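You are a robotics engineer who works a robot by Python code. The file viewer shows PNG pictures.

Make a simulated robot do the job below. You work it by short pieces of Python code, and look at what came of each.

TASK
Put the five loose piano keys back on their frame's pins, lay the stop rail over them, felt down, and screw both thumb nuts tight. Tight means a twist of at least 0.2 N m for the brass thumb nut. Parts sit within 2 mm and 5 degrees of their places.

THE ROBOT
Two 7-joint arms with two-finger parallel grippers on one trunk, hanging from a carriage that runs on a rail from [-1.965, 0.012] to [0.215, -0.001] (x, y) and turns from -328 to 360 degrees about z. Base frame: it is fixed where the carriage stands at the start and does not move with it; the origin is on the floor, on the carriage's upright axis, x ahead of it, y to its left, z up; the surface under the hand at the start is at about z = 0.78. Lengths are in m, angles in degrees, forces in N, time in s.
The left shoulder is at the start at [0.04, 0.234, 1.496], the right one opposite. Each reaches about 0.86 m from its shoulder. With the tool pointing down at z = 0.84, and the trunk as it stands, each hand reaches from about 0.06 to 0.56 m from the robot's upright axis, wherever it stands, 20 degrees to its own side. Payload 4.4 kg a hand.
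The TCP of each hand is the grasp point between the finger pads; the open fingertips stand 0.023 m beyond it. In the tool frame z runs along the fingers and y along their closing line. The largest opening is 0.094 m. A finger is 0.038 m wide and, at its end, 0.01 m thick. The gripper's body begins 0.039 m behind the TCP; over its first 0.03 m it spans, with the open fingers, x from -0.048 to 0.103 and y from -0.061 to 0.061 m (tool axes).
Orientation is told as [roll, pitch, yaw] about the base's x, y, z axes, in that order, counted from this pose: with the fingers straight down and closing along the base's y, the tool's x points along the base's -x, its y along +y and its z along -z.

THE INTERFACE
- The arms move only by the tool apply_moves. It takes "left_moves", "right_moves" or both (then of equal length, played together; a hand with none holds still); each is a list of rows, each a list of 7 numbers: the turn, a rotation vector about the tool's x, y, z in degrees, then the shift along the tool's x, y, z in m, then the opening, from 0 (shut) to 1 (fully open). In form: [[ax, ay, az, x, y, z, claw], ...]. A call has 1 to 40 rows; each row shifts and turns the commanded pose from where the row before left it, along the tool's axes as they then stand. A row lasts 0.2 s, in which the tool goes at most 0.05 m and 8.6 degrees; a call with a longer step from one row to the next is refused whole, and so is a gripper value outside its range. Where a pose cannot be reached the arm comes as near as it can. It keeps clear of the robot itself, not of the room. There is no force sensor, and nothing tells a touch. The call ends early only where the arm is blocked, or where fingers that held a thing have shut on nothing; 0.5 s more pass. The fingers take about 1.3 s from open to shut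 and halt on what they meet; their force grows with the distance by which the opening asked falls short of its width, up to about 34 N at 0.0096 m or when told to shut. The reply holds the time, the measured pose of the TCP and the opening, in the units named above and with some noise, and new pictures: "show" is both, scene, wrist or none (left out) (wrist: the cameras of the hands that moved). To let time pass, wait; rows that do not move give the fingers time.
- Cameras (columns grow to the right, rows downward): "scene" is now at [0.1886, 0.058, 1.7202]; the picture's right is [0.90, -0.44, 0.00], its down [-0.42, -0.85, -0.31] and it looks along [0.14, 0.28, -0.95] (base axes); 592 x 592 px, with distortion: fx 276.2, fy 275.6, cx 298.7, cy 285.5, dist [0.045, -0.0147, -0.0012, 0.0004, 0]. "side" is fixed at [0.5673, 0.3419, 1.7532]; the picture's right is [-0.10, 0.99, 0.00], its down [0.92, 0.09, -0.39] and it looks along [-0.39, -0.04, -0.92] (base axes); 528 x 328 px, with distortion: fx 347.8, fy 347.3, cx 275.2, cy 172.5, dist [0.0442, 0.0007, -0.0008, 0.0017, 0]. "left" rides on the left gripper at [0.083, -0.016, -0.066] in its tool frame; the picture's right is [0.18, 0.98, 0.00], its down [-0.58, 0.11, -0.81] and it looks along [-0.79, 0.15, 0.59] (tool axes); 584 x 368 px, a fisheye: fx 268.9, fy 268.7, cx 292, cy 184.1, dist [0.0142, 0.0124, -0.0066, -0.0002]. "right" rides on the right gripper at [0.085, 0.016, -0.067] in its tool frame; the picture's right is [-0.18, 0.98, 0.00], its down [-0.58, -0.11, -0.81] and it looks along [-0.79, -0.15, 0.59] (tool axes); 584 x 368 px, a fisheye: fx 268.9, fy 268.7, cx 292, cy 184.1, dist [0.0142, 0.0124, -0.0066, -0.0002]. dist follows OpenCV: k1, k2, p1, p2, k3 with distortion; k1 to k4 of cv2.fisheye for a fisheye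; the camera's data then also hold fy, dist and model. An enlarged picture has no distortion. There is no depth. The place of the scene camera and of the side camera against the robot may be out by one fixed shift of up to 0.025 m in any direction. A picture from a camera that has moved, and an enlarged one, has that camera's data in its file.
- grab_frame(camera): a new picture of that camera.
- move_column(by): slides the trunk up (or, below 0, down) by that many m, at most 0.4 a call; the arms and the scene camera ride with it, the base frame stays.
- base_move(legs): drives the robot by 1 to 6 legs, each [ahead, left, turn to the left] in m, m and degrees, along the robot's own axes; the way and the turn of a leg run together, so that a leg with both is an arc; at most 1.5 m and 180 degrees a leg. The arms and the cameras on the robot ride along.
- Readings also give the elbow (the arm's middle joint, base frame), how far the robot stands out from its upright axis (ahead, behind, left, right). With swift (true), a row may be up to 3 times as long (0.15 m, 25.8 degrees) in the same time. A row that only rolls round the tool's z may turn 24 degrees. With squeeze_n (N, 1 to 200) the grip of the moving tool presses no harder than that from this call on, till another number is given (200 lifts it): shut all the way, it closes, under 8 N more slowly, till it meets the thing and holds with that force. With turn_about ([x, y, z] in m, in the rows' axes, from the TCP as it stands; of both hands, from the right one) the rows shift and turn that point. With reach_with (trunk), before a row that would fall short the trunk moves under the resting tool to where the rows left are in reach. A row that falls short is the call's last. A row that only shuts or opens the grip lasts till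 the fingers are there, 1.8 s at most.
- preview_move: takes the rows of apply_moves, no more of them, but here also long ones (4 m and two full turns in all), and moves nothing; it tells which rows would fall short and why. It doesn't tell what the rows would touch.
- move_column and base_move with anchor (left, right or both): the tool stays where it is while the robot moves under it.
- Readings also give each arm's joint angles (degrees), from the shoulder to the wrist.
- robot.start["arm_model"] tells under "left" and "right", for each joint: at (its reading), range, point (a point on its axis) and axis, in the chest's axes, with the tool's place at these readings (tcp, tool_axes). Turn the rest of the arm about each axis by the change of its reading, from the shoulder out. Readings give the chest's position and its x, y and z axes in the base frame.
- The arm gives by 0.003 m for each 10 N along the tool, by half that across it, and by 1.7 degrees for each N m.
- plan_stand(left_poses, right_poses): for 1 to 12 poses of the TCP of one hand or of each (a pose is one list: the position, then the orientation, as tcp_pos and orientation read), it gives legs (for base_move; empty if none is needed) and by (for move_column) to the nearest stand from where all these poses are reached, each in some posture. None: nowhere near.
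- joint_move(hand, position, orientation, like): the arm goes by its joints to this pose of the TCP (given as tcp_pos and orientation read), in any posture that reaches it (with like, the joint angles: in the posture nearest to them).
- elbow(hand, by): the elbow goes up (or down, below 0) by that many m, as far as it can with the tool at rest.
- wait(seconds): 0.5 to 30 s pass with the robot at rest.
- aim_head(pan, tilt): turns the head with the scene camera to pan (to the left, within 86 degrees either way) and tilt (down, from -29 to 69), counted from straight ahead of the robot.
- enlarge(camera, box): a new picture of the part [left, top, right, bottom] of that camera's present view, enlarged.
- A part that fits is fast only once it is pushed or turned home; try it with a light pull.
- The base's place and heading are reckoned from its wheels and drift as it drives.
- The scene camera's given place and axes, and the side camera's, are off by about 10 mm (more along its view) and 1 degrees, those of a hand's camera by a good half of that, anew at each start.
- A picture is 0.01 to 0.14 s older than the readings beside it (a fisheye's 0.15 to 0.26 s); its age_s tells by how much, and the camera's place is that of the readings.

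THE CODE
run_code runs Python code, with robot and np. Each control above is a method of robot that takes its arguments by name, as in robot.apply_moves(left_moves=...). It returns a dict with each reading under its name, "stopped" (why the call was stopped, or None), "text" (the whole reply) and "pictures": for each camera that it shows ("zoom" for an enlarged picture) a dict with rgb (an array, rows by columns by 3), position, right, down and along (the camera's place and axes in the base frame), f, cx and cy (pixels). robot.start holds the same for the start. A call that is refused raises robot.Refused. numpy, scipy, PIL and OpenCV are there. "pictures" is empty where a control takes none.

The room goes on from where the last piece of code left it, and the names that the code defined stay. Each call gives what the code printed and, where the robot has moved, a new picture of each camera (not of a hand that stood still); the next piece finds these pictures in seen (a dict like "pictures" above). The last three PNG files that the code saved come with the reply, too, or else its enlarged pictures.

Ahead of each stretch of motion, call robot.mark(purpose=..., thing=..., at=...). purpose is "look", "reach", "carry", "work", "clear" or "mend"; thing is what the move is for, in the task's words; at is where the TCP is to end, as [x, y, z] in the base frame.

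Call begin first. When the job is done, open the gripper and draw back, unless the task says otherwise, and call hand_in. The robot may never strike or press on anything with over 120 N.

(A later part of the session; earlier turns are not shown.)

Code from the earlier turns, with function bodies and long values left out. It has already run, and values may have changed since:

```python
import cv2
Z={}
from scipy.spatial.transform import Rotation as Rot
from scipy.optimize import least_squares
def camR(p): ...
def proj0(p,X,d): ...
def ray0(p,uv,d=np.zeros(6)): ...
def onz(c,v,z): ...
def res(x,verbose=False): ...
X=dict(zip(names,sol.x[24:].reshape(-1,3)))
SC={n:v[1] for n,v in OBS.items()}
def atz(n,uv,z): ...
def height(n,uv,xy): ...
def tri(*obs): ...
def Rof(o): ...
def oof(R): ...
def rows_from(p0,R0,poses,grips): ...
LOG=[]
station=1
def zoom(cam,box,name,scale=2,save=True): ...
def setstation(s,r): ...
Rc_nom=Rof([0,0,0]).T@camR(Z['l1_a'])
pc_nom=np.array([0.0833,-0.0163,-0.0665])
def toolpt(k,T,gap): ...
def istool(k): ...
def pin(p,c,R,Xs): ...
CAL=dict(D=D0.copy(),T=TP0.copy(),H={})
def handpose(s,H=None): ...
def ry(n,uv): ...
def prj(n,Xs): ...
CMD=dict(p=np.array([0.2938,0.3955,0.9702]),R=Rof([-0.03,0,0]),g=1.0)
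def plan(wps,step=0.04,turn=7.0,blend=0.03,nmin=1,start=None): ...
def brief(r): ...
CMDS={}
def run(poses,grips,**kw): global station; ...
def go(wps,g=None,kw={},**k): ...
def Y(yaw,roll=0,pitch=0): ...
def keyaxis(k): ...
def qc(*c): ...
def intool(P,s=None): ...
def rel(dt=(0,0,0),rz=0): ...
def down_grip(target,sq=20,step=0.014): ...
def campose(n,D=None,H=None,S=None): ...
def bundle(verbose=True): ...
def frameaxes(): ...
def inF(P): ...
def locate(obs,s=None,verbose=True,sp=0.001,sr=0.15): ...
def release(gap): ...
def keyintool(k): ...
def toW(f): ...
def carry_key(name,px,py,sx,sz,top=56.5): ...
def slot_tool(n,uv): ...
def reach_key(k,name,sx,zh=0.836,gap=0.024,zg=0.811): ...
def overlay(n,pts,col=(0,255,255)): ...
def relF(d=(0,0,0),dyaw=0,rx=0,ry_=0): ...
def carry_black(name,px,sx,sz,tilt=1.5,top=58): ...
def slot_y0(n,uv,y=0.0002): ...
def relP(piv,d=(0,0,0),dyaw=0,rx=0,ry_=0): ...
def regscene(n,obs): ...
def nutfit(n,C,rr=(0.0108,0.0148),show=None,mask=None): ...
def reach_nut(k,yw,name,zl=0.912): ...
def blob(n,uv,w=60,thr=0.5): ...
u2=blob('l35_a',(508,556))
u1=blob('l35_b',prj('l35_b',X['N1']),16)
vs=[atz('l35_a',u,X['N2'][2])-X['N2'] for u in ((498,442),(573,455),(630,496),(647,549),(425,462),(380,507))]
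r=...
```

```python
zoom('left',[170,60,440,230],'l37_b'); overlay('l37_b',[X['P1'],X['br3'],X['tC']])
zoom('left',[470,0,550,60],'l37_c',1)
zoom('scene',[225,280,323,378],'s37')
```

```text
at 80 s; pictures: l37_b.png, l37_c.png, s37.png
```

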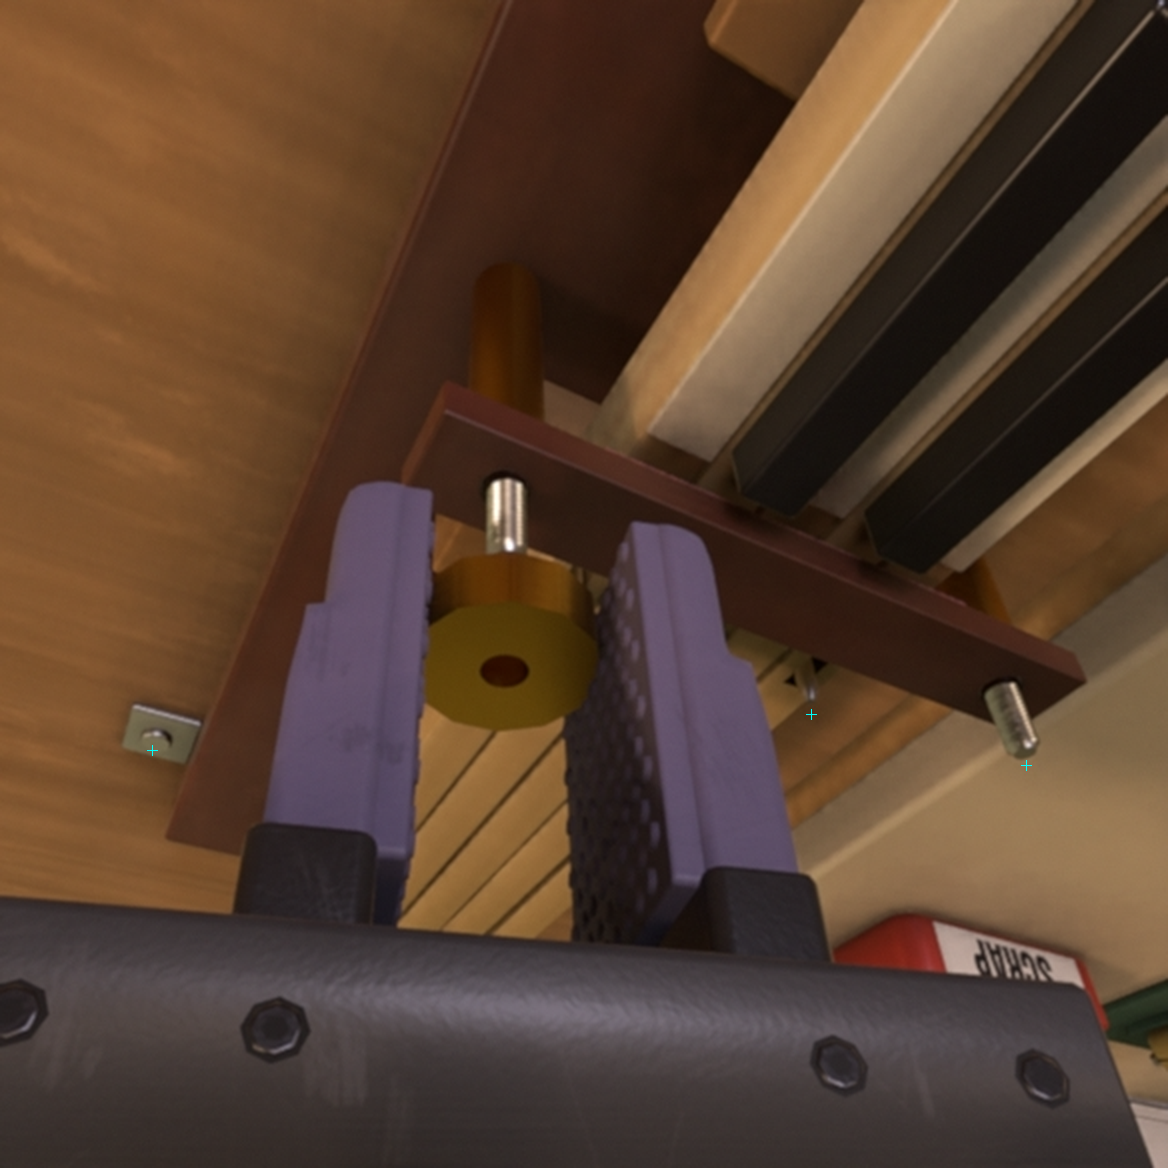

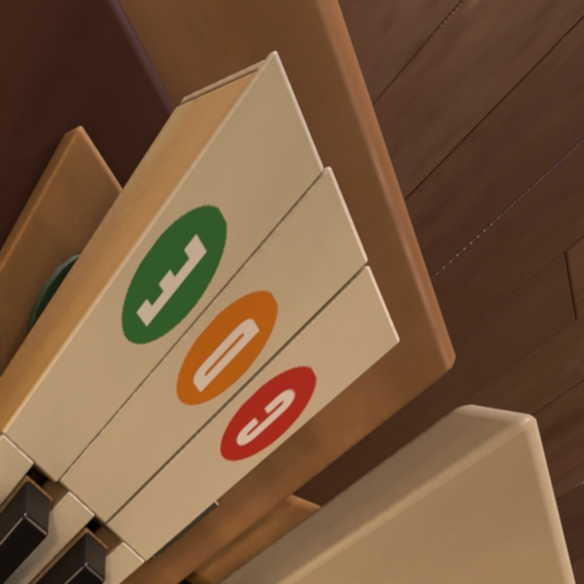

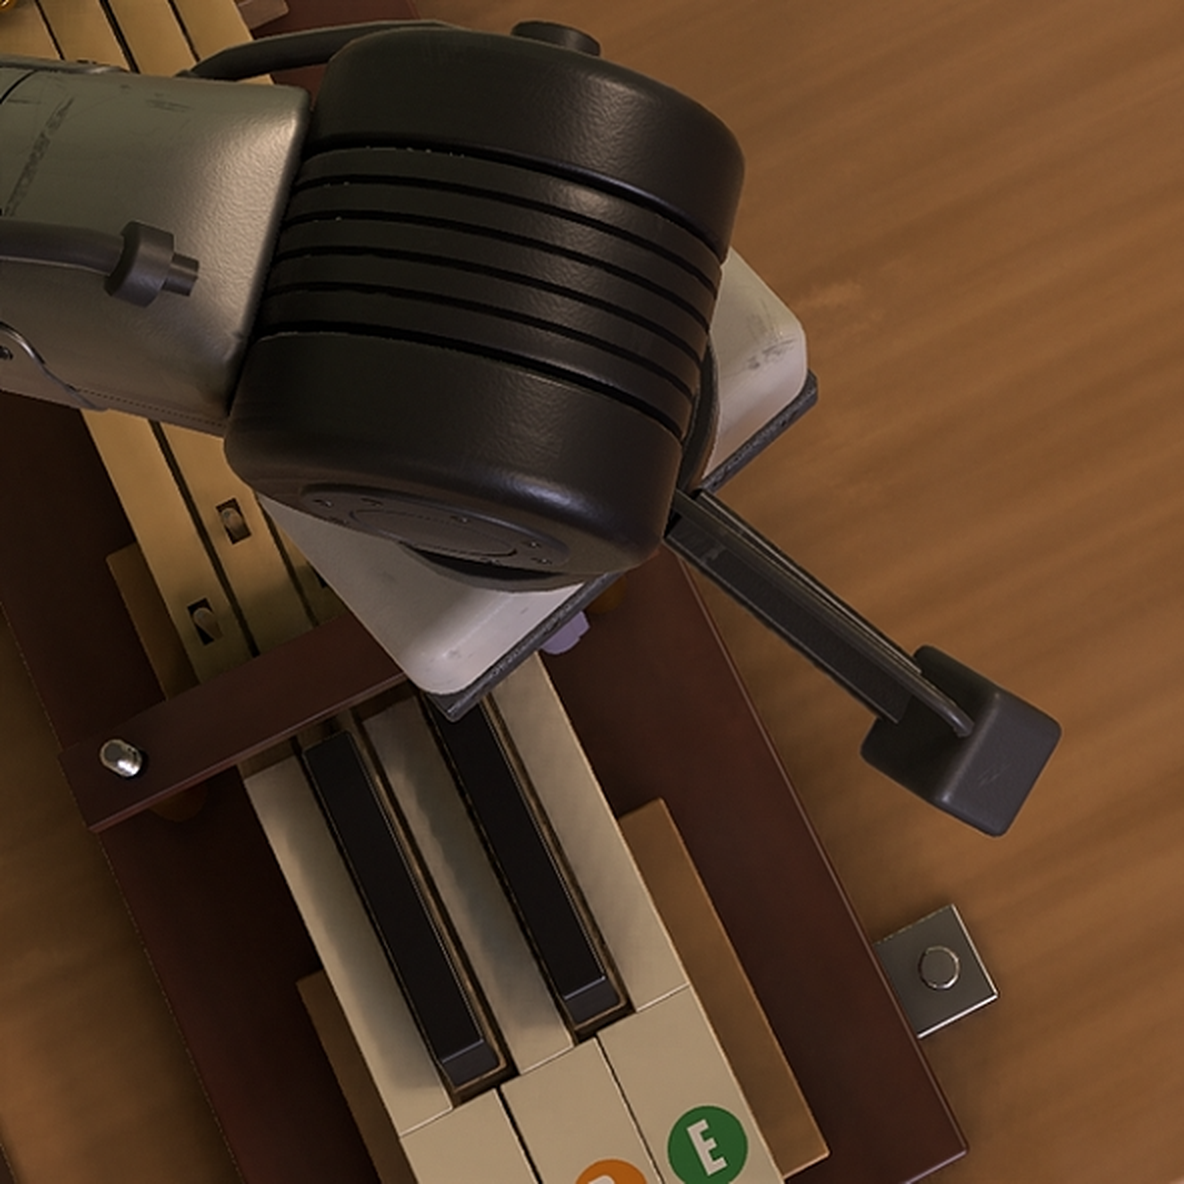

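```python
X['Ivo']=tri(('d27_a',(492,502)),('s27_frame',(685,397))); X['Rco']=tri(('d35_a',(550.5,707)),('s33_frame',(813.5,428.5))); print(inF(X['Ivo']),inF(X['Rco']))
X['GIvo']=X['Ivo'];X['GRco']=X['Rco']
locate({'l37_b':dict(P1=(1027,753),tC=(812,700),br3=(156,741)),'l37_c':dict(Cseat=(268,415)),'l37_a':dict(GRco=(395,138),GIvo=(858,187))})
def nut_in_tool(n,hole,verts,R=0.013):
    c,v=slot_tool(n,hole); best=None
    for z in np.arange(0.005,0.035,0.0001):
        C=onz(c,v,z); V=np.array([onz(*slot_tool(n,u),z) for u in verts])-C; e=np.hypot(V[:,0],V[:,1]).mean()-R
        if best is None or abs(e)<best[0]: best=(abs(e),C*1000,(np.degrees(np.arctan2(V[:,1],V[:,0]))%30).round(1),np.hypot(V[:,0],V[:,1])*1000)
    return best[1:]
print(nut_in_tool('l36_a',(528,733),[(513,570),(635,589),(721,643),(752,716),(393,599),(725,790),(648,846),(543,872),(433,857)]))
print(nut_in_tool('l37_a',(528,733),[(545,572),(662,600),(736,661),(422,588),(621,856),(513,869),(408,847)]))
print('on table',intool(atz('l36_a',(528,733),X['N2'][2]),36)*1000)
print('stud top in tool',intool(X['P2'])*1000, prj('l37_a',toW((53.94,-24.22,36))),prj('l37_a',toW((53.94,-24.22,47))))
```

```text
[ 34.08 -35.77  22.54] [ 68.2  -32.95  35.42]
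hand in F [ 54.49 -24.77  85.3 ] [  0.01  -0.11 105.05] vs cmd [ 0.55 -0.56  4.2 ] [0.1  0.04 0.05] max res 3.3
(array([ 0.0444, -0.0582, 12.    ]), array([16. , 15.7, 14.3, 12.9, 15.8, 13. , 14.3, 15.4, 16.4]), array([13.0922, 13.0112, 13.0416, 12.9433, 13.0918, 12.8354, 12.8402, 13.1467, 13.0118]))
(array([-0.1793, -0.0169, 12.2   ]), array([23.5, 23.2, 21.9, 23.6, 22.9, 23.7, 24.4]), array([12.9871, 13.0696, 13.1205, 13.052 , 12.887 , 12.8731, 12.9613]))
on table [-1.682   0.2605 13.5439]
stud top in tool [-0.607   0.3764 34.8028] [532.6213 325.3401] [532.7763 435.224 ]
at 80 s; pictures: none, as the robot has not moved
```

```python
def onplane_tool(n,uv,axis,val):
    c,v=slot_tool(n,uv); return (c+v*(val-c[axis])/v[axis])*1000
for n,us in (('d27_a',((893,474),(1193,498))),('d21_a',((917,417),(1212,442))),('d37_a',((388,617),(733,567)))):
    print(n,[onplane_tool(n,u,1,-0.046).round(2) for u in us])
```

```text
d27_a [array([ 26.87, -46.  , -35.74]), array([-25.54, -46.  , -36.05])]
d21_a [array([ 25.88, -46.  , -35.71]), array([-26.03, -46.  , -35.45])]
d37_a [array([ 27.39, -46.  , -32.36]), array([-25.11, -46.  , -31.44])]
at 80 s; pictures: none, as the robot has not moved
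```

```python
X['GIvo']=atz('s27_frame',(685,397),toW((0,0,24.4))[2]); print(inF(X['GIvo']))
TPT=dict(bd1=np.array([0.0261,-0.046,-0.0357]),bd2=np.array([-0.0261,-0.046,-0.0357]))
def locate(obs,s=None,verbose=True,sp=0.001,sr=0.15):
    s=station if s is None else s
    def res(h,vb=False):
        r=[h[:3]/sp,h[3:]/np.radians(sr)]; ph,Rh,g=handpose(s,{s:h})
        for n,o in obs.items():
            c,R=campose(n,None,{s:h}); P=np.array([ph+Rh@TPT[k] if k in TPT else ph+Rh@toolpt(k,CAL['T'],g) if istool(k) else X[k] for k in o]); dep=np.abs((P-c)@R[:,2])
            mm=np.array([0.0004 if (k[-1]=='c' or k[0] in 'FGK' or k[:2] in('Dh','br','Cs')) else 0.0002 for k in o])
            e=(pin(Z[n],c,R,P)-np.array(list(o.values()))/SC[n])/np.hypot(0.3,Z[n]['f']*mm/dep)[:,None]
            if vb: print(n,dict(zip(o,e.round(1).tolist())))
            r.append(e.ravel())
        return np.concatenate(r)
    so=least_squares(res,np.zeros(6),x_scale=0.001); CAL['H'][s]=so.x; res(so.x,verbose)
    ph,Rh,_=handpose(s)
    if verbose: print('hand in F',inF(ph),oof(Rh).round(2),'vs cmd',((ph-CMDS[s][0])*1000).round(2),Rot.from_matrix(Rh@CMDS[s][1].T).as_rotvec(degrees=True).round(2))
locate({'l37_b':dict(P1=(1027,753),tC=(812,700),br3=(156,741)),'l37_c':dict(Cseat=(268,415)),'l37_a':dict(GRco=(395,138),GIvo=(858,187)),'d37_a':dict(bd1=(388,617),bd2=(733,567))})
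print('stud top in tool',intool(X['P2'])*1000, prj('l37_a',toW((53.94,-24.22,36))))
```

```text
[ 34.3  -36.34  24.4 ]
l37_b {'P1': [-0.4, -2.2], 'tC': [0.8, 0.9], 'br3': [0.2, 1.3]}
l37_c {'Cseat': [1.2, 1.6]}
l37_a {'GRco': [0.1, 1.7], 'GIvo': [1.1, 2.1]}
d37_a {'bd1': [1.1, -0.3], 'bd2': [0.0, -2.4]}
hand in F [ 55.39 -25.14  84.82] [  0.4   -0.48 105.06] vs cmd [ 1.44 -0.93  3.72] [0.36 0.51 0.06]
stud top in tool [-0.9747  0.9089 34.3435] [538.1698 333.9041]
at 80 s; pictures: none, as the robot has not moved
```

```python
def settle(t=0.5):
    global station
    r=robot.wait(seconds=t); LOG.append(r); station+=1; setstation(station,r); CMDS[station]=(CMD['p'].copy(),CMD['R'].copy()); brief(r); return r
r=settle()
zoom('left',[170,60,440,230],'l38_b',save=False); zoom('side',[205,135,275,185],'d38_a',2.5,save=False)
def track(n0,n1,uv,w=20,sr=25):
    a=cv2.cvtColor(Z[n0]['rgb'],cv2.COLOR_RGB2GRAY).astype(np.float32); b=cv2.cvtColor(Z[n1]['rgb'],cv2.COLOR_RGB2GRAY).astype(np.float32)
    u,v=np.array(uv)/SC[n0]; T=cv2.getRectSubPix(a,(2*w+1,2*w+1),(u-.5,v-.5)); S=cv2.getRectSubPix(b,(2*(w+sr)+1,2*(w+sr)+1),(u-.5,v-.5))
    m=cv2.matchTemplate(S,T,cv2.TM_CCOEFF_NORMED); j,i=np.unravel_index(m[1:-1,1:-1].argmax(),m[1:-1,1:-1].shape); i+=1;j+=1
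    du=(m[j,i-1]-m[j,i+1])/(2*(m[j,i-1]-2*m[j,i]+m[j,i+1])); dv=(m[j-1,i]-m[j+1,i])/(2*(m[j-1,i]-2*m[j,i]+m[j+1,i]))
    return np.array([i+du-sr,j+dv-sr])*SC[n1],float(m[j,i])
for u in ((1027,753),(156,741),(447,412)): print(track('l37_b','l38_b',u))
for u in ((388,617),(561,570)): print(track('d37_a','d38_a',u))
print(Z['l37_b']['position'],Z['l38_b']['position'],Z['l38_b']['age_s'])
for n in ('l37_b','l38_b'):
    Rh=camR(Z[n])@Rc_nom.T; print(inF(Z[n]['position']-Rh@pc_nom),oof(Rh))
```

```text
st 38 t 80.8 stop None tcp [0.1962, 0.1961, 0.901] [0.0, -0.1, 105.2] gap 0.0236 err mm [ 0.7 -1.3  1.3] deg [0.1  0.03 0.2 ]
   q [-22.3, 27.7, -28.1, 130.6, 11.7, -97.3, 143.8] elbow [-0.0615, 0.3944, 1.0516] chest z 1.3752 out [0.57, 0.14, 0.474, 0.308]
(array([ 8.5453, 19.3596]), 0.94788658618927)
(array([-1.6642, 11.7614]), 0.9902747273445129)
(array([-2.0053, 18.836 ]), 0.9538206458091736)
(array([ 0.1432, -0.6146]), 0.9751381278038025)
(array([-2.9249, -0.688 ]), 0.9841127991676331)
[0.2342 0.1191 0.9687] [0.2341 0.1191 0.9689] 0.221
[ 54.97 -26.17  84.02] [  0.123   -0.2312 105.1502]
[ 54.94 -26.21  84.14] [  0.1003  -0.1826 105.1279]
at 81 s; pictures: scene, side, 207_zoom.png, 208_zoom.png
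```

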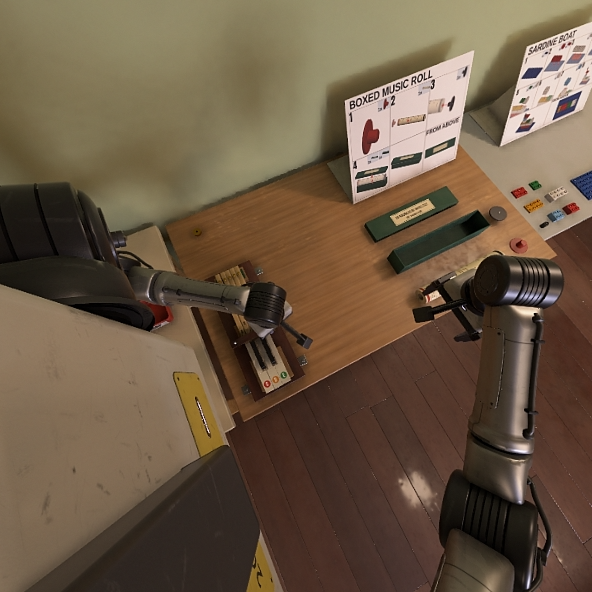

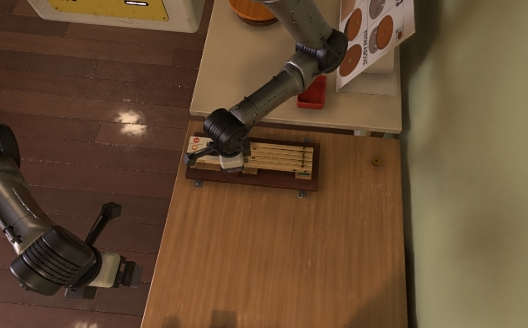

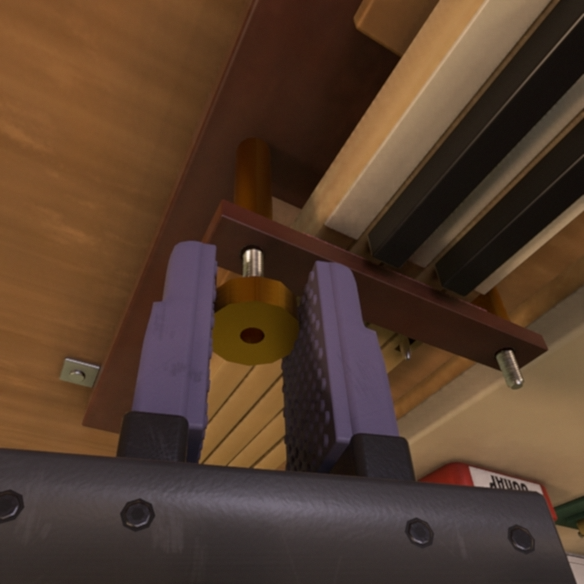

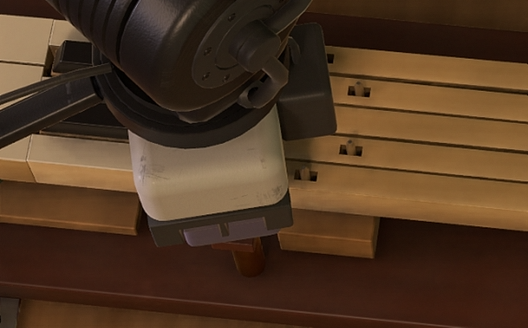

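```python
zoom('left',[230,80,360,210],'l38_a'); zoom('left',[470,0,550,60],'l38_c',1,save=False)
def tr(n0,n1,o,**k): return {a:np.array(u)+track(n0,n1,u,**k)[0] for a,u in o.items()}
locate({'l38_b':tr('l37_b','l38_b',dict(P1=(1027,753),tC=(812,700),br3=(156,741)),w=8),'l38_c':tr('l37_c','l38_c',dict(Cseat=(268,415)),w=30,sr=40),'l38_a':tr('l37_a','l38_a',dict(GRco=(395,138),GIvo=(858,187)),w=12),'d38_a':dict(bd1=(386,616.4),bd2=(731,566.4))})
print('stud top in tool',intool(X['P2'])*1000, prj('l38_a',toW((53.94,-24.22,36))))
```

```text
l38_b {'P1': [-2.0, -1.8], 'tC': [-0.1, 0.6], 'br3': [2.4, -0.0]}
l38_c {'Cseat': [-0.1, 1.5]}
l38_a {'GRco': [-0.8, 0.9], 'GIvo': [0.2, 1.7]}
d38_a {'bd1': [2.6, 0.7], 'bd2': [0.7, -0.3]}
hand in F [ 54.6  -25.53  80.99] [ -0.16  -0.38 104.84] vs cmd [ 0.65 -1.31 -0.11] [ 0.41 -0.06 -0.16]
stud top in tool [-1.2232  0.3759 30.5073] [531.8189 373.5171]
at 81 s; pictures: l38_a.png
```

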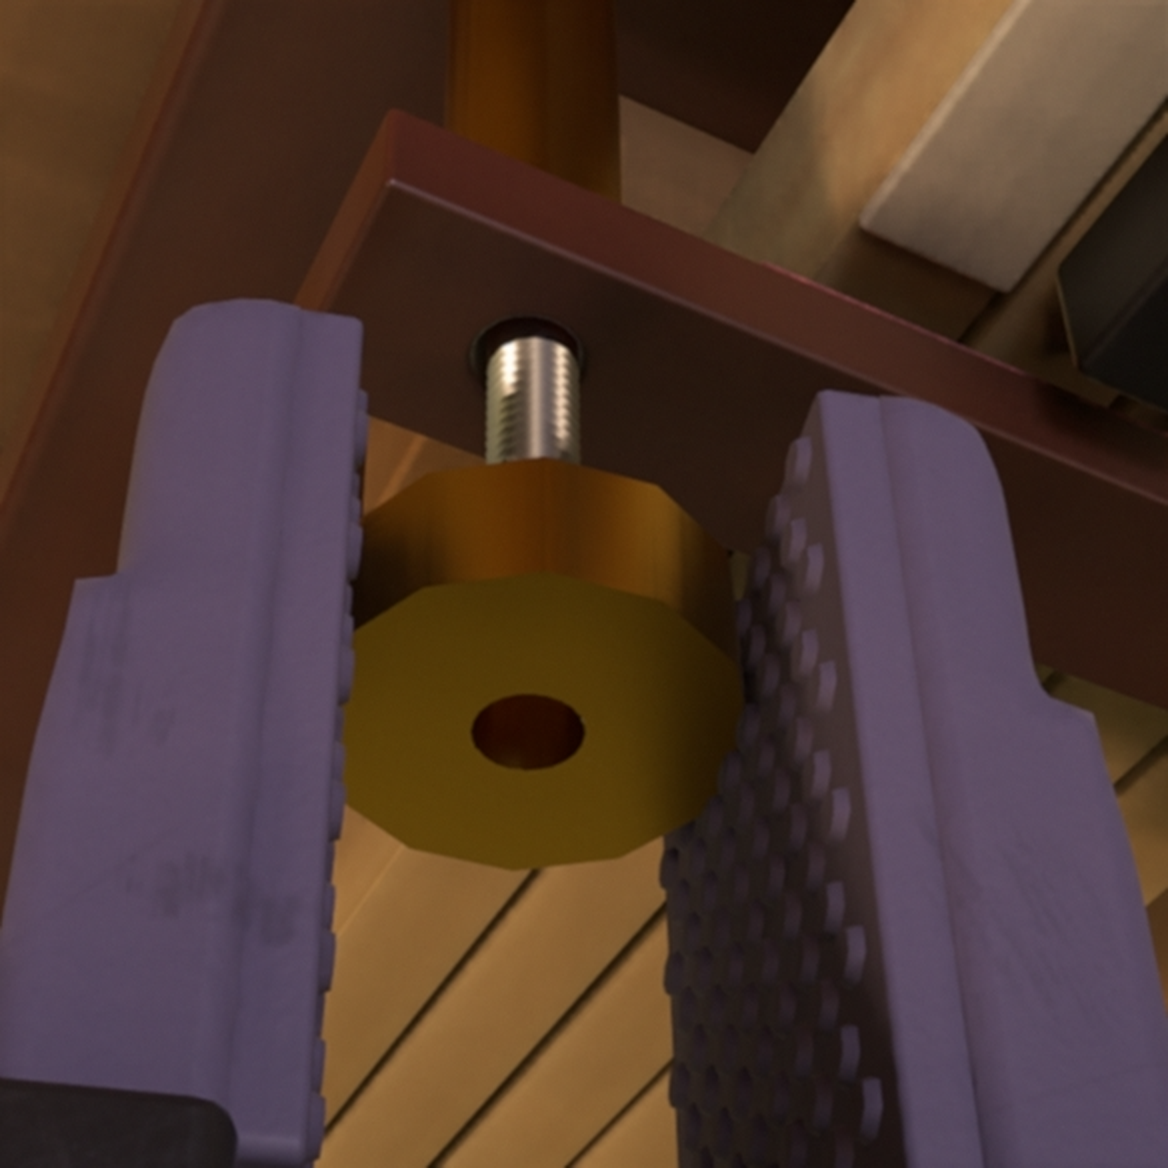

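```python
r=go([rel((-0.0010,0.0004,0.002)),rel((-0.0010,0.0004,0.0085))],step=0.003,blend=0.0005)
r=settle()
zoom('left',[230,80,360,210],'l40_a'); zoom('left',[170,60,440,230],'l40_b',save=False); zoom('side',[205,135,275,185],'d40_a',2.5)
print(track('l38_a','l40_a',(390,182),w=12,sr=70),track('l38_a','l40_a',(528,733),w=40))
```

```text
st 39 t 82.0 stop None tcp [0.1956, 0.1967, 0.892] [0.0, -0.1, 105.2] gap 0.0236 err mm [ 0.8 -1.6  0.8] deg [0.1  0.03 0.2 ]
   q [-22.5, 27.6, -28.2, 129.1, 11.3, -95.7, 143.5] elbow [-0.0659, 0.3948, 1.0498] chest z 1.3752 out [0.57, 0.141, 0.473, 0.308]
st 40 t 82.5 stop None tcp [0.1954, 0.1967, 0.892] [0.0, -0.1, 105.2] gap 0.0236 err mm [ 0.6 -1.6  0.8] deg [0.1  0.03 0.2 ]
   q [-22.6, 27.6, -28.2, 129.1, 11.3, -95.7, 143.5] elbow [-0.0659, 0.3948, 1.0498] chest z 1.3752 out [0.57, 0.141, 0.473, 0.308]
(array([-10.5556,  80.8378]), 0.9639579653739929) (array([-0.0841, -0.0703]), 0.9966015219688416)
at 83 s; pictures: scene, left, side, l40_a.png, d40_a.png
```

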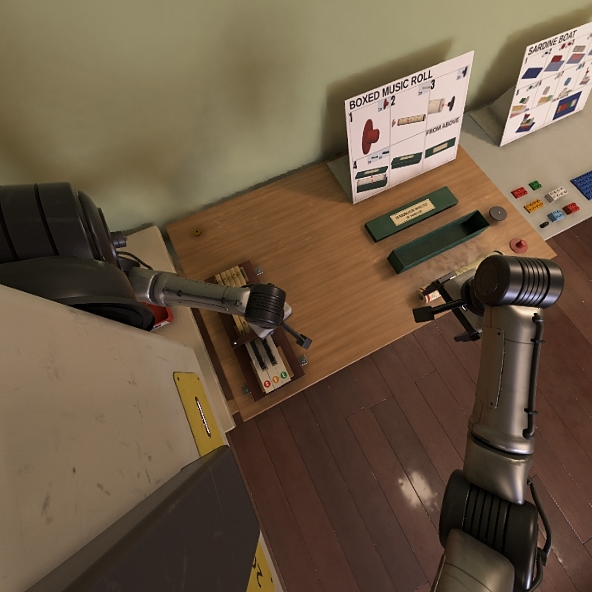

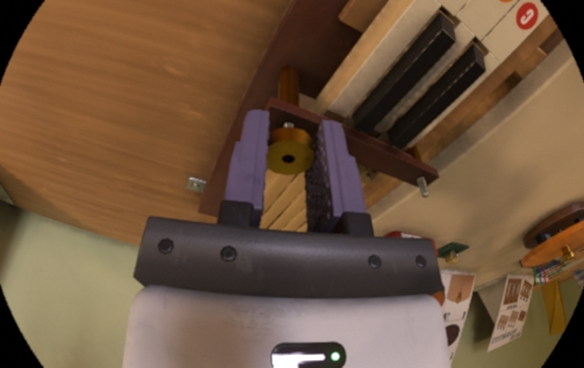

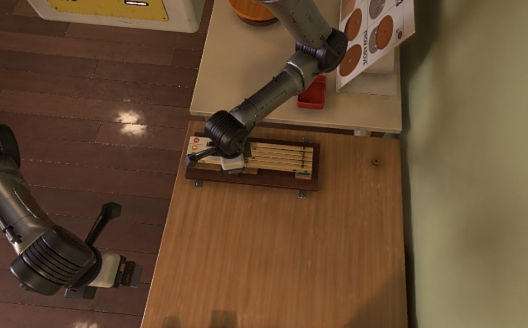

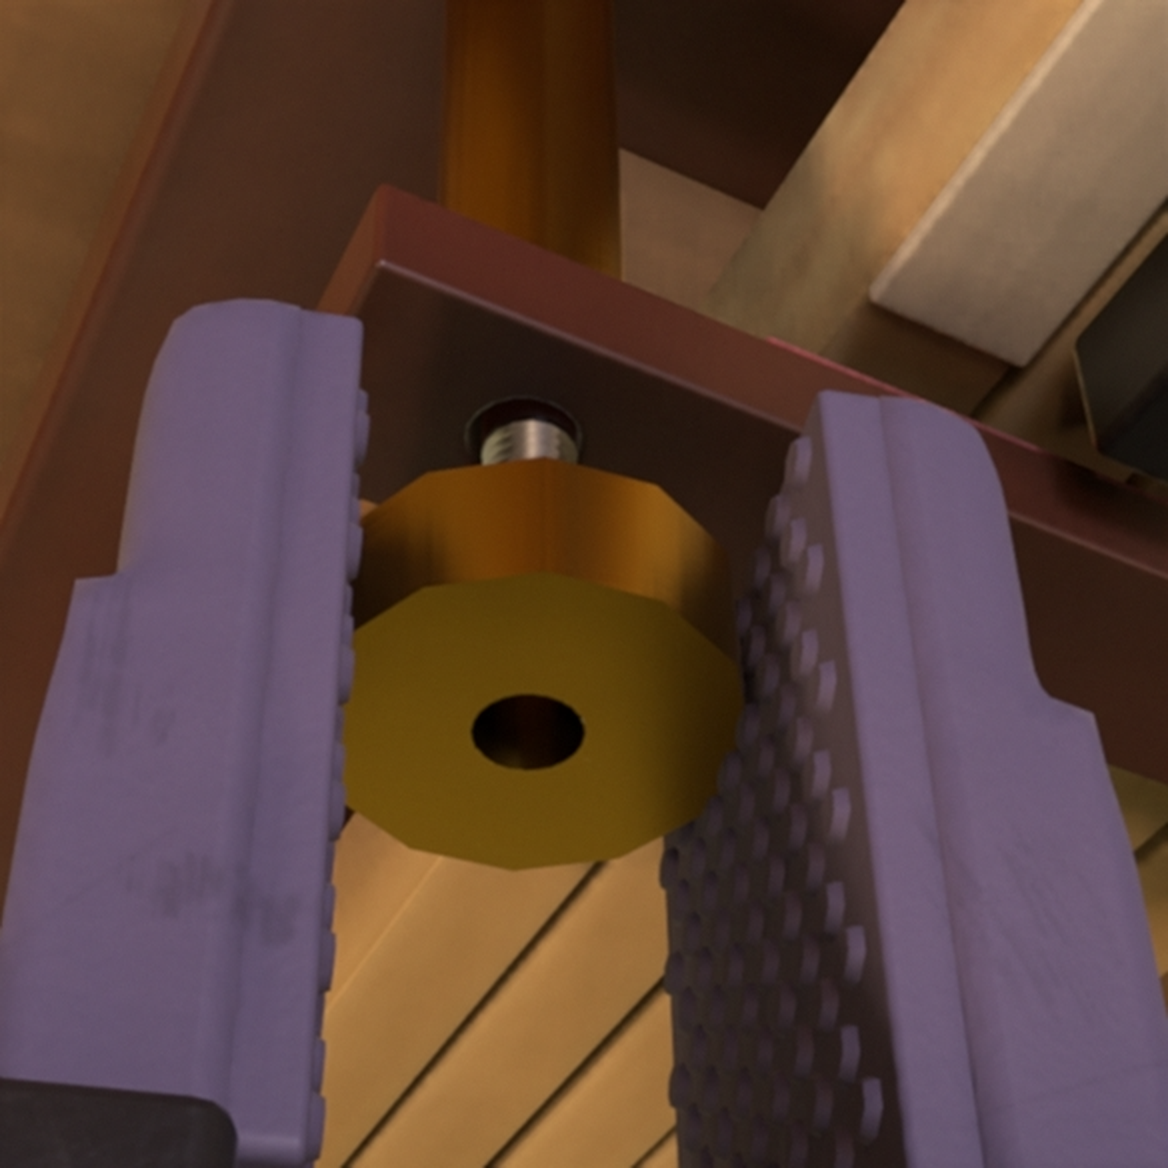

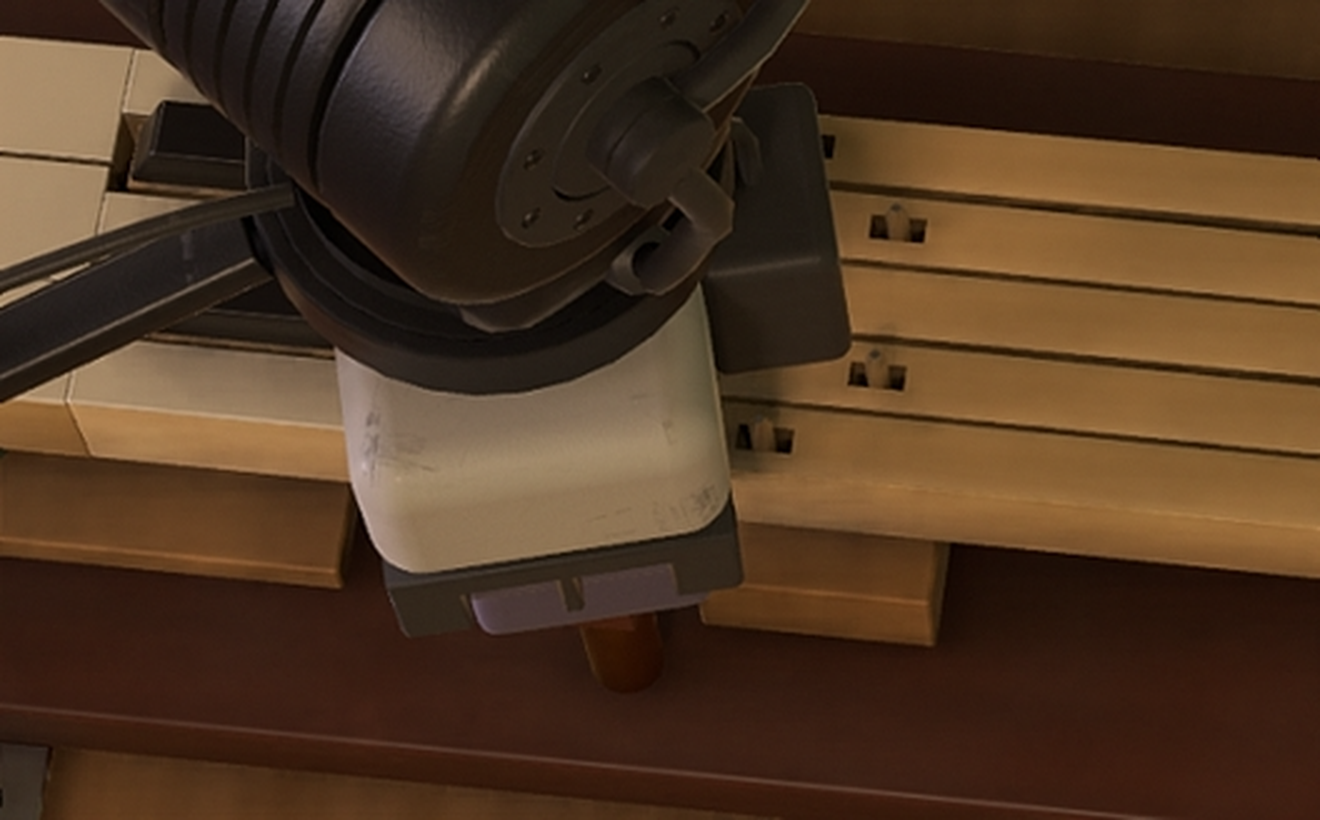

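```python
def camhand():
    p=robot.grab_frame(camera='left')['pictures']['left']; Rh=camR(p)@Rc_nom.T; return inF(p['position']-Rh@pc_nom),oof(Rh).round(2)
print(camhand())
r=go([rel((0,0,0.004))],step=0.003)
r=settle(); print(camhand())
zoom('left',[230,80,360,210],'l42_a'); zoom('left',[170,60,440,230],'l42_b',save=False); zoom('side',[205,135,275,185],'d42_a',2.5,save=False)
print(track('l40_a','l42_a',(380,263),w=12,sr=70),track('l40_a','l42_a',(528,733),w=40),track('d38_a','d40_a',(780,300),w=30),track('d40_a','d42_a',(790,325),w=30))
```

```text
(array([ 54.46, -25.29,  73.59]), array([  0.02,  -0.16, 105.11]))
st 41 t 83.5 stop None tcp [0.1963, 0.1974, 0.8869] [0.0, -0.1, 105.2] gap 0.0236 err mm [ 1.5 -0.9 -0.3] deg [0.1  0.03 0.2 ]
   q [-22.6, 27.5, -28.2, 128.4, 11.2, -95.0, 143.3] elbow [-0.0652, 0.3964, 1.0525] chest z 1.3752 out [0.57, 0.141, 0.472, 0.308]
st 42 t 84.0 stop None tcp [0.1962, 0.1974, 0.887] [0.0, -0.1, 105.2] gap 0.0236 err mm [ 1.4 -0.9 -0.2] deg [0.1  0.03 0.2 ]
   q [-22.6, 27.5, -28.2, 128.5, 11.2, -95.0, 143.3] elbow [-0.0652, 0.3964, 1.0525] chest z 1.3752 out [0.57, 0.141, 0.472, 0.308]
(array([ 53.67, -25.44,  70.66]), array([  0.13,  -0.26, 105.13]))
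(array([-1.3178, 40.2871]), 0.895576000213623) (array([0.0275, 0.0381]), 0.9955378174781799) (array([ 8.7321, 21.6398]), 0.8549972176551819) (array([0.9262, 1.597 ]), 0.904149055480957)
at 84 s; pictures: scene, left, side, l42_a.png
```

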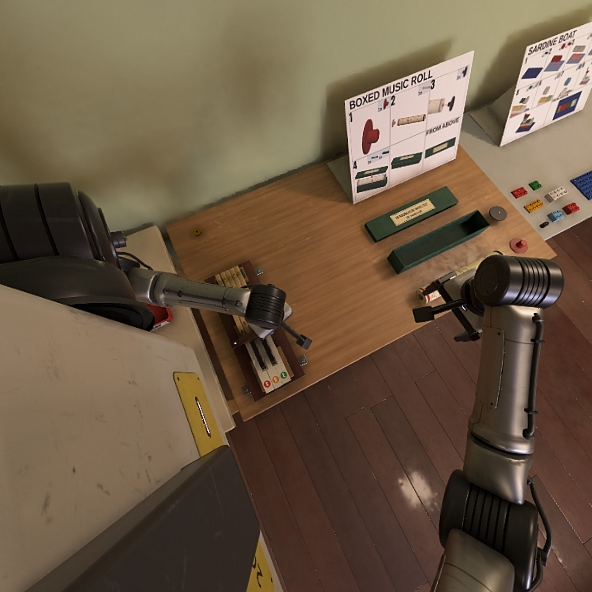

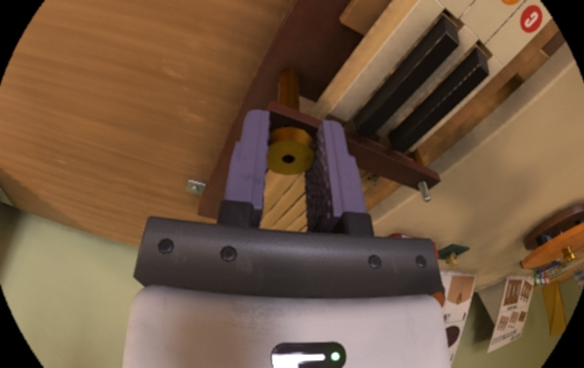

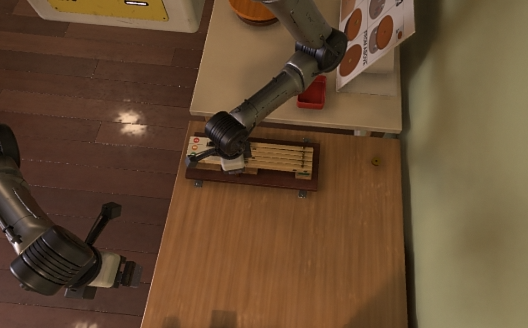

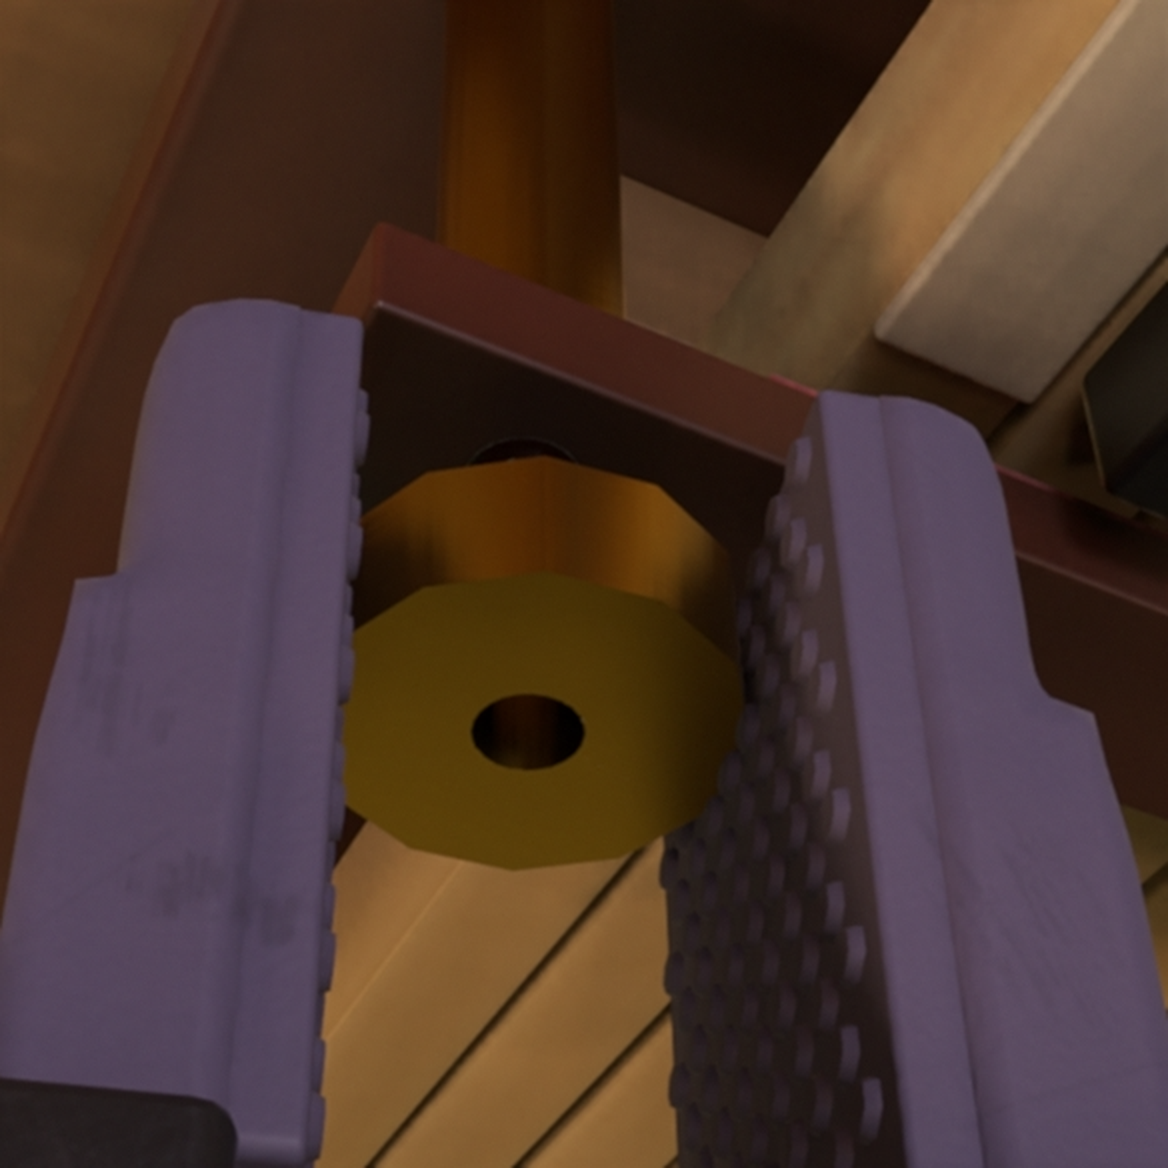

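```python
r=go([rel((0,0,0.0045))],step=0.003)
r=settle(); print(camhand())
zoom('left',[230,80,360,210],'l44_a'); zoom('left',[170,60,440,230],'l44_b',save=False)
print(track('l42_a','l44_a',(877,335),w=12,sr=50),track('l40_a','l42_a',(871,297),w=12,sr=50),track('l42_a','l44_a',(528,733),w=40))
```

```text
st 43 t 84.9 stop None tcp [0.1954, 0.1958, 0.8862] [0.1, 0.0, 105.1] gap 0.0236 err mm [ 0.6 -2.5  3.5] deg [-0.03  0.1   0.1 ]
   q [-22.7, 27.5, -28.2, 128.1, 11.1, -94.5, 143.2] elbow [-0.0652, 0.3964, 1.0525] chest z 1.3753 out [0.571, 0.141, 0.472, 0.308]
st 44 t 85.4 stop None tcp [0.1953, 0.1958, 0.8862] [0.1, 0.0, 105.1] gap 0.0236 err mm [ 0.5 -2.5  3.5] deg [-0.03  0.1   0.1 ]
   q [-22.7, 27.5, -28.2, 128.1, 11.1, -94.5, 143.2] elbow [-0.068, 0.3951, 1.0533] chest z 1.3752 out [0.571, 0.141, 0.472, 0.308]
(array([ 51.83, -26.25,  69.97]), array([  0.02,  -0.15, 105.13]))
(array([ 2.1137, 27.8526]), 0.9942650198936462) (array([ 5.2958, 36.6784]), 0.9903896450996399) (array([ 0.7679, -3.9838]), 0.7439884543418884)
at 85 s; pictures: scene, side, l44_a.png
```

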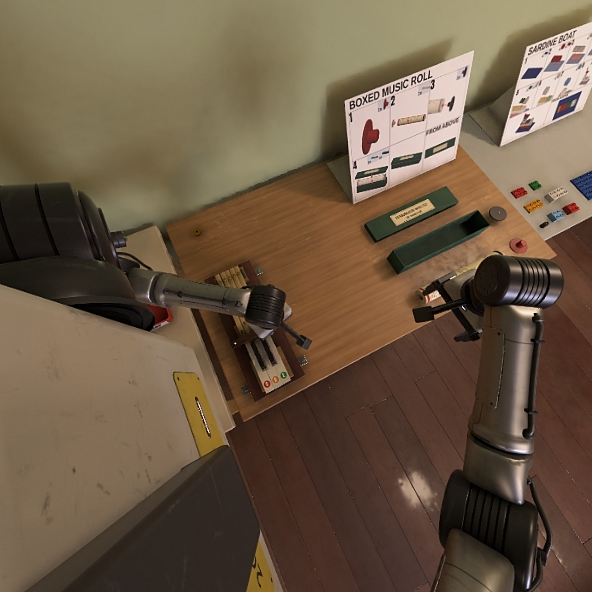

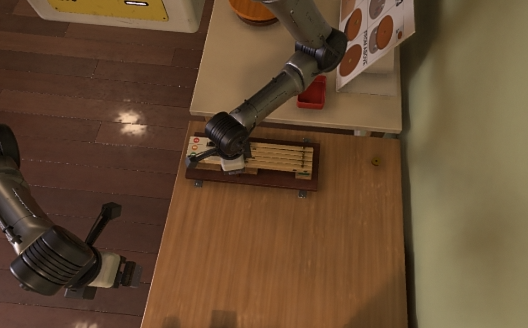

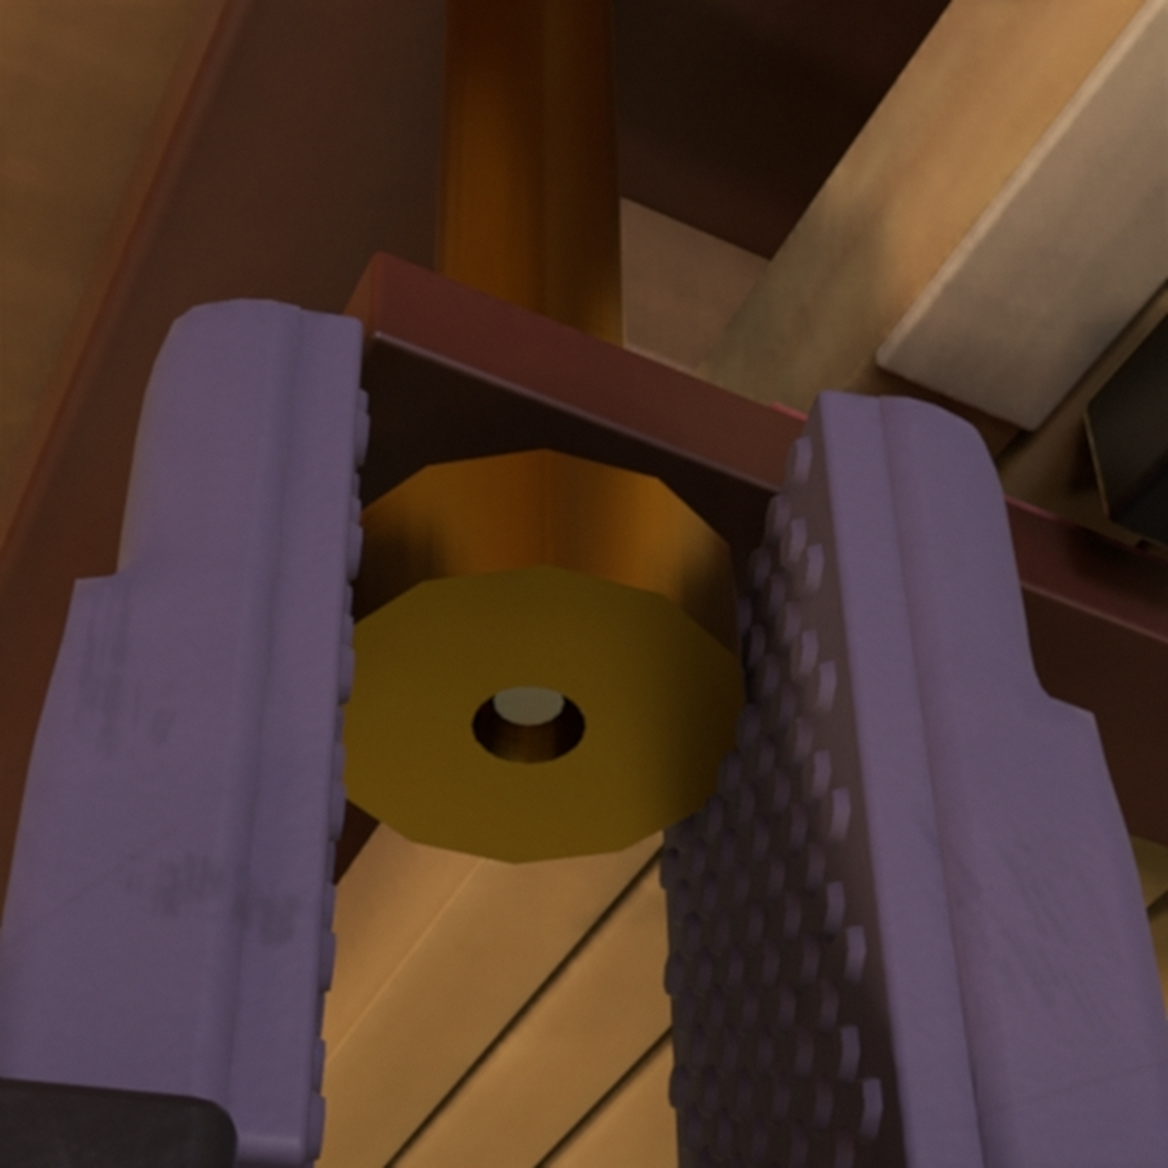

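```python
def turn_poses(deg,mx=23.0,start=None):
    p,R=(CMD['p'].copy(),CMD['R'].copy()) if start is None else start
    n=1
    while True:
        w=np.array([min(1,(i+1)/2.0,(n-i)/2.2) for i in range(n)])
        if w.sum()*mx>=abs(deg): break
        n+=1
    return [(p,R@Rot.from_euler('z',a,degrees=True).as_matrix()) for a in np.cumsum(w)/w.sum()*deg]
def rows_from(p0,R0,poses,grips):
    rows=[]
    for (p,R),g in zip(poses,grips):
        rv=Rot.from_matrix(R0.T@R).as_rotvec(degrees=True); d=R0.T@(p-p0)
        rows.append([round(float(a),7)+0.0 for a in (*rv,*d,g)]); p0,R0=p,R
    return rows
robot.mark(purpose='work',thing='first thumb nut',at=[float(v) for v in toW((53.94,-24.22,63))])
poses=turn_poses(300)
print(robot.preview_move(left_moves=rows_from(CMD['p'],CMD['R'],poses,[0]*len(poses)))['text'])
r=run(poses,[0.0]*len(poses),squeeze_n=8)
r=settle()
zoom('left',[230,80,360,210],'l46_a')
```

```text
every row is in reach
st 45 t 88.8 stop None tcp [0.1969, 0.1979, 0.884] [-0.2, 0.2, 165.3] gap 0.0237 err mm [ 2.1 -0.4  1.3] deg [ 0.14 -0.24  0.3 ]
   q [44.0, 48.8, -112.5, 128.0, 27.1, -72.0, -97.6] elbow [0.2179, 0.4985, 1.172] chest z 1.3733 out [0.571, 0.094, 0.573, 0.308]
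st 46 t 89.3 stop None tcp [0.1969, 0.1979, 0.884] [0.0, 0.2, 165.3] gap 0.0237 err mm [ 2.1 -0.4  1.3] deg [-0.05 -0.19  0.3 ]
   q [44.0, 48.9, -112.5, 128.0, 27.1, -71.9, -97.7] elbow [0.2179, 0.4985, 1.172] chest z 1.3734 out [0.571, 0.094, 0.573, 0.308]
at 89 s; pictures: scene, left, side, l46_a.png
```

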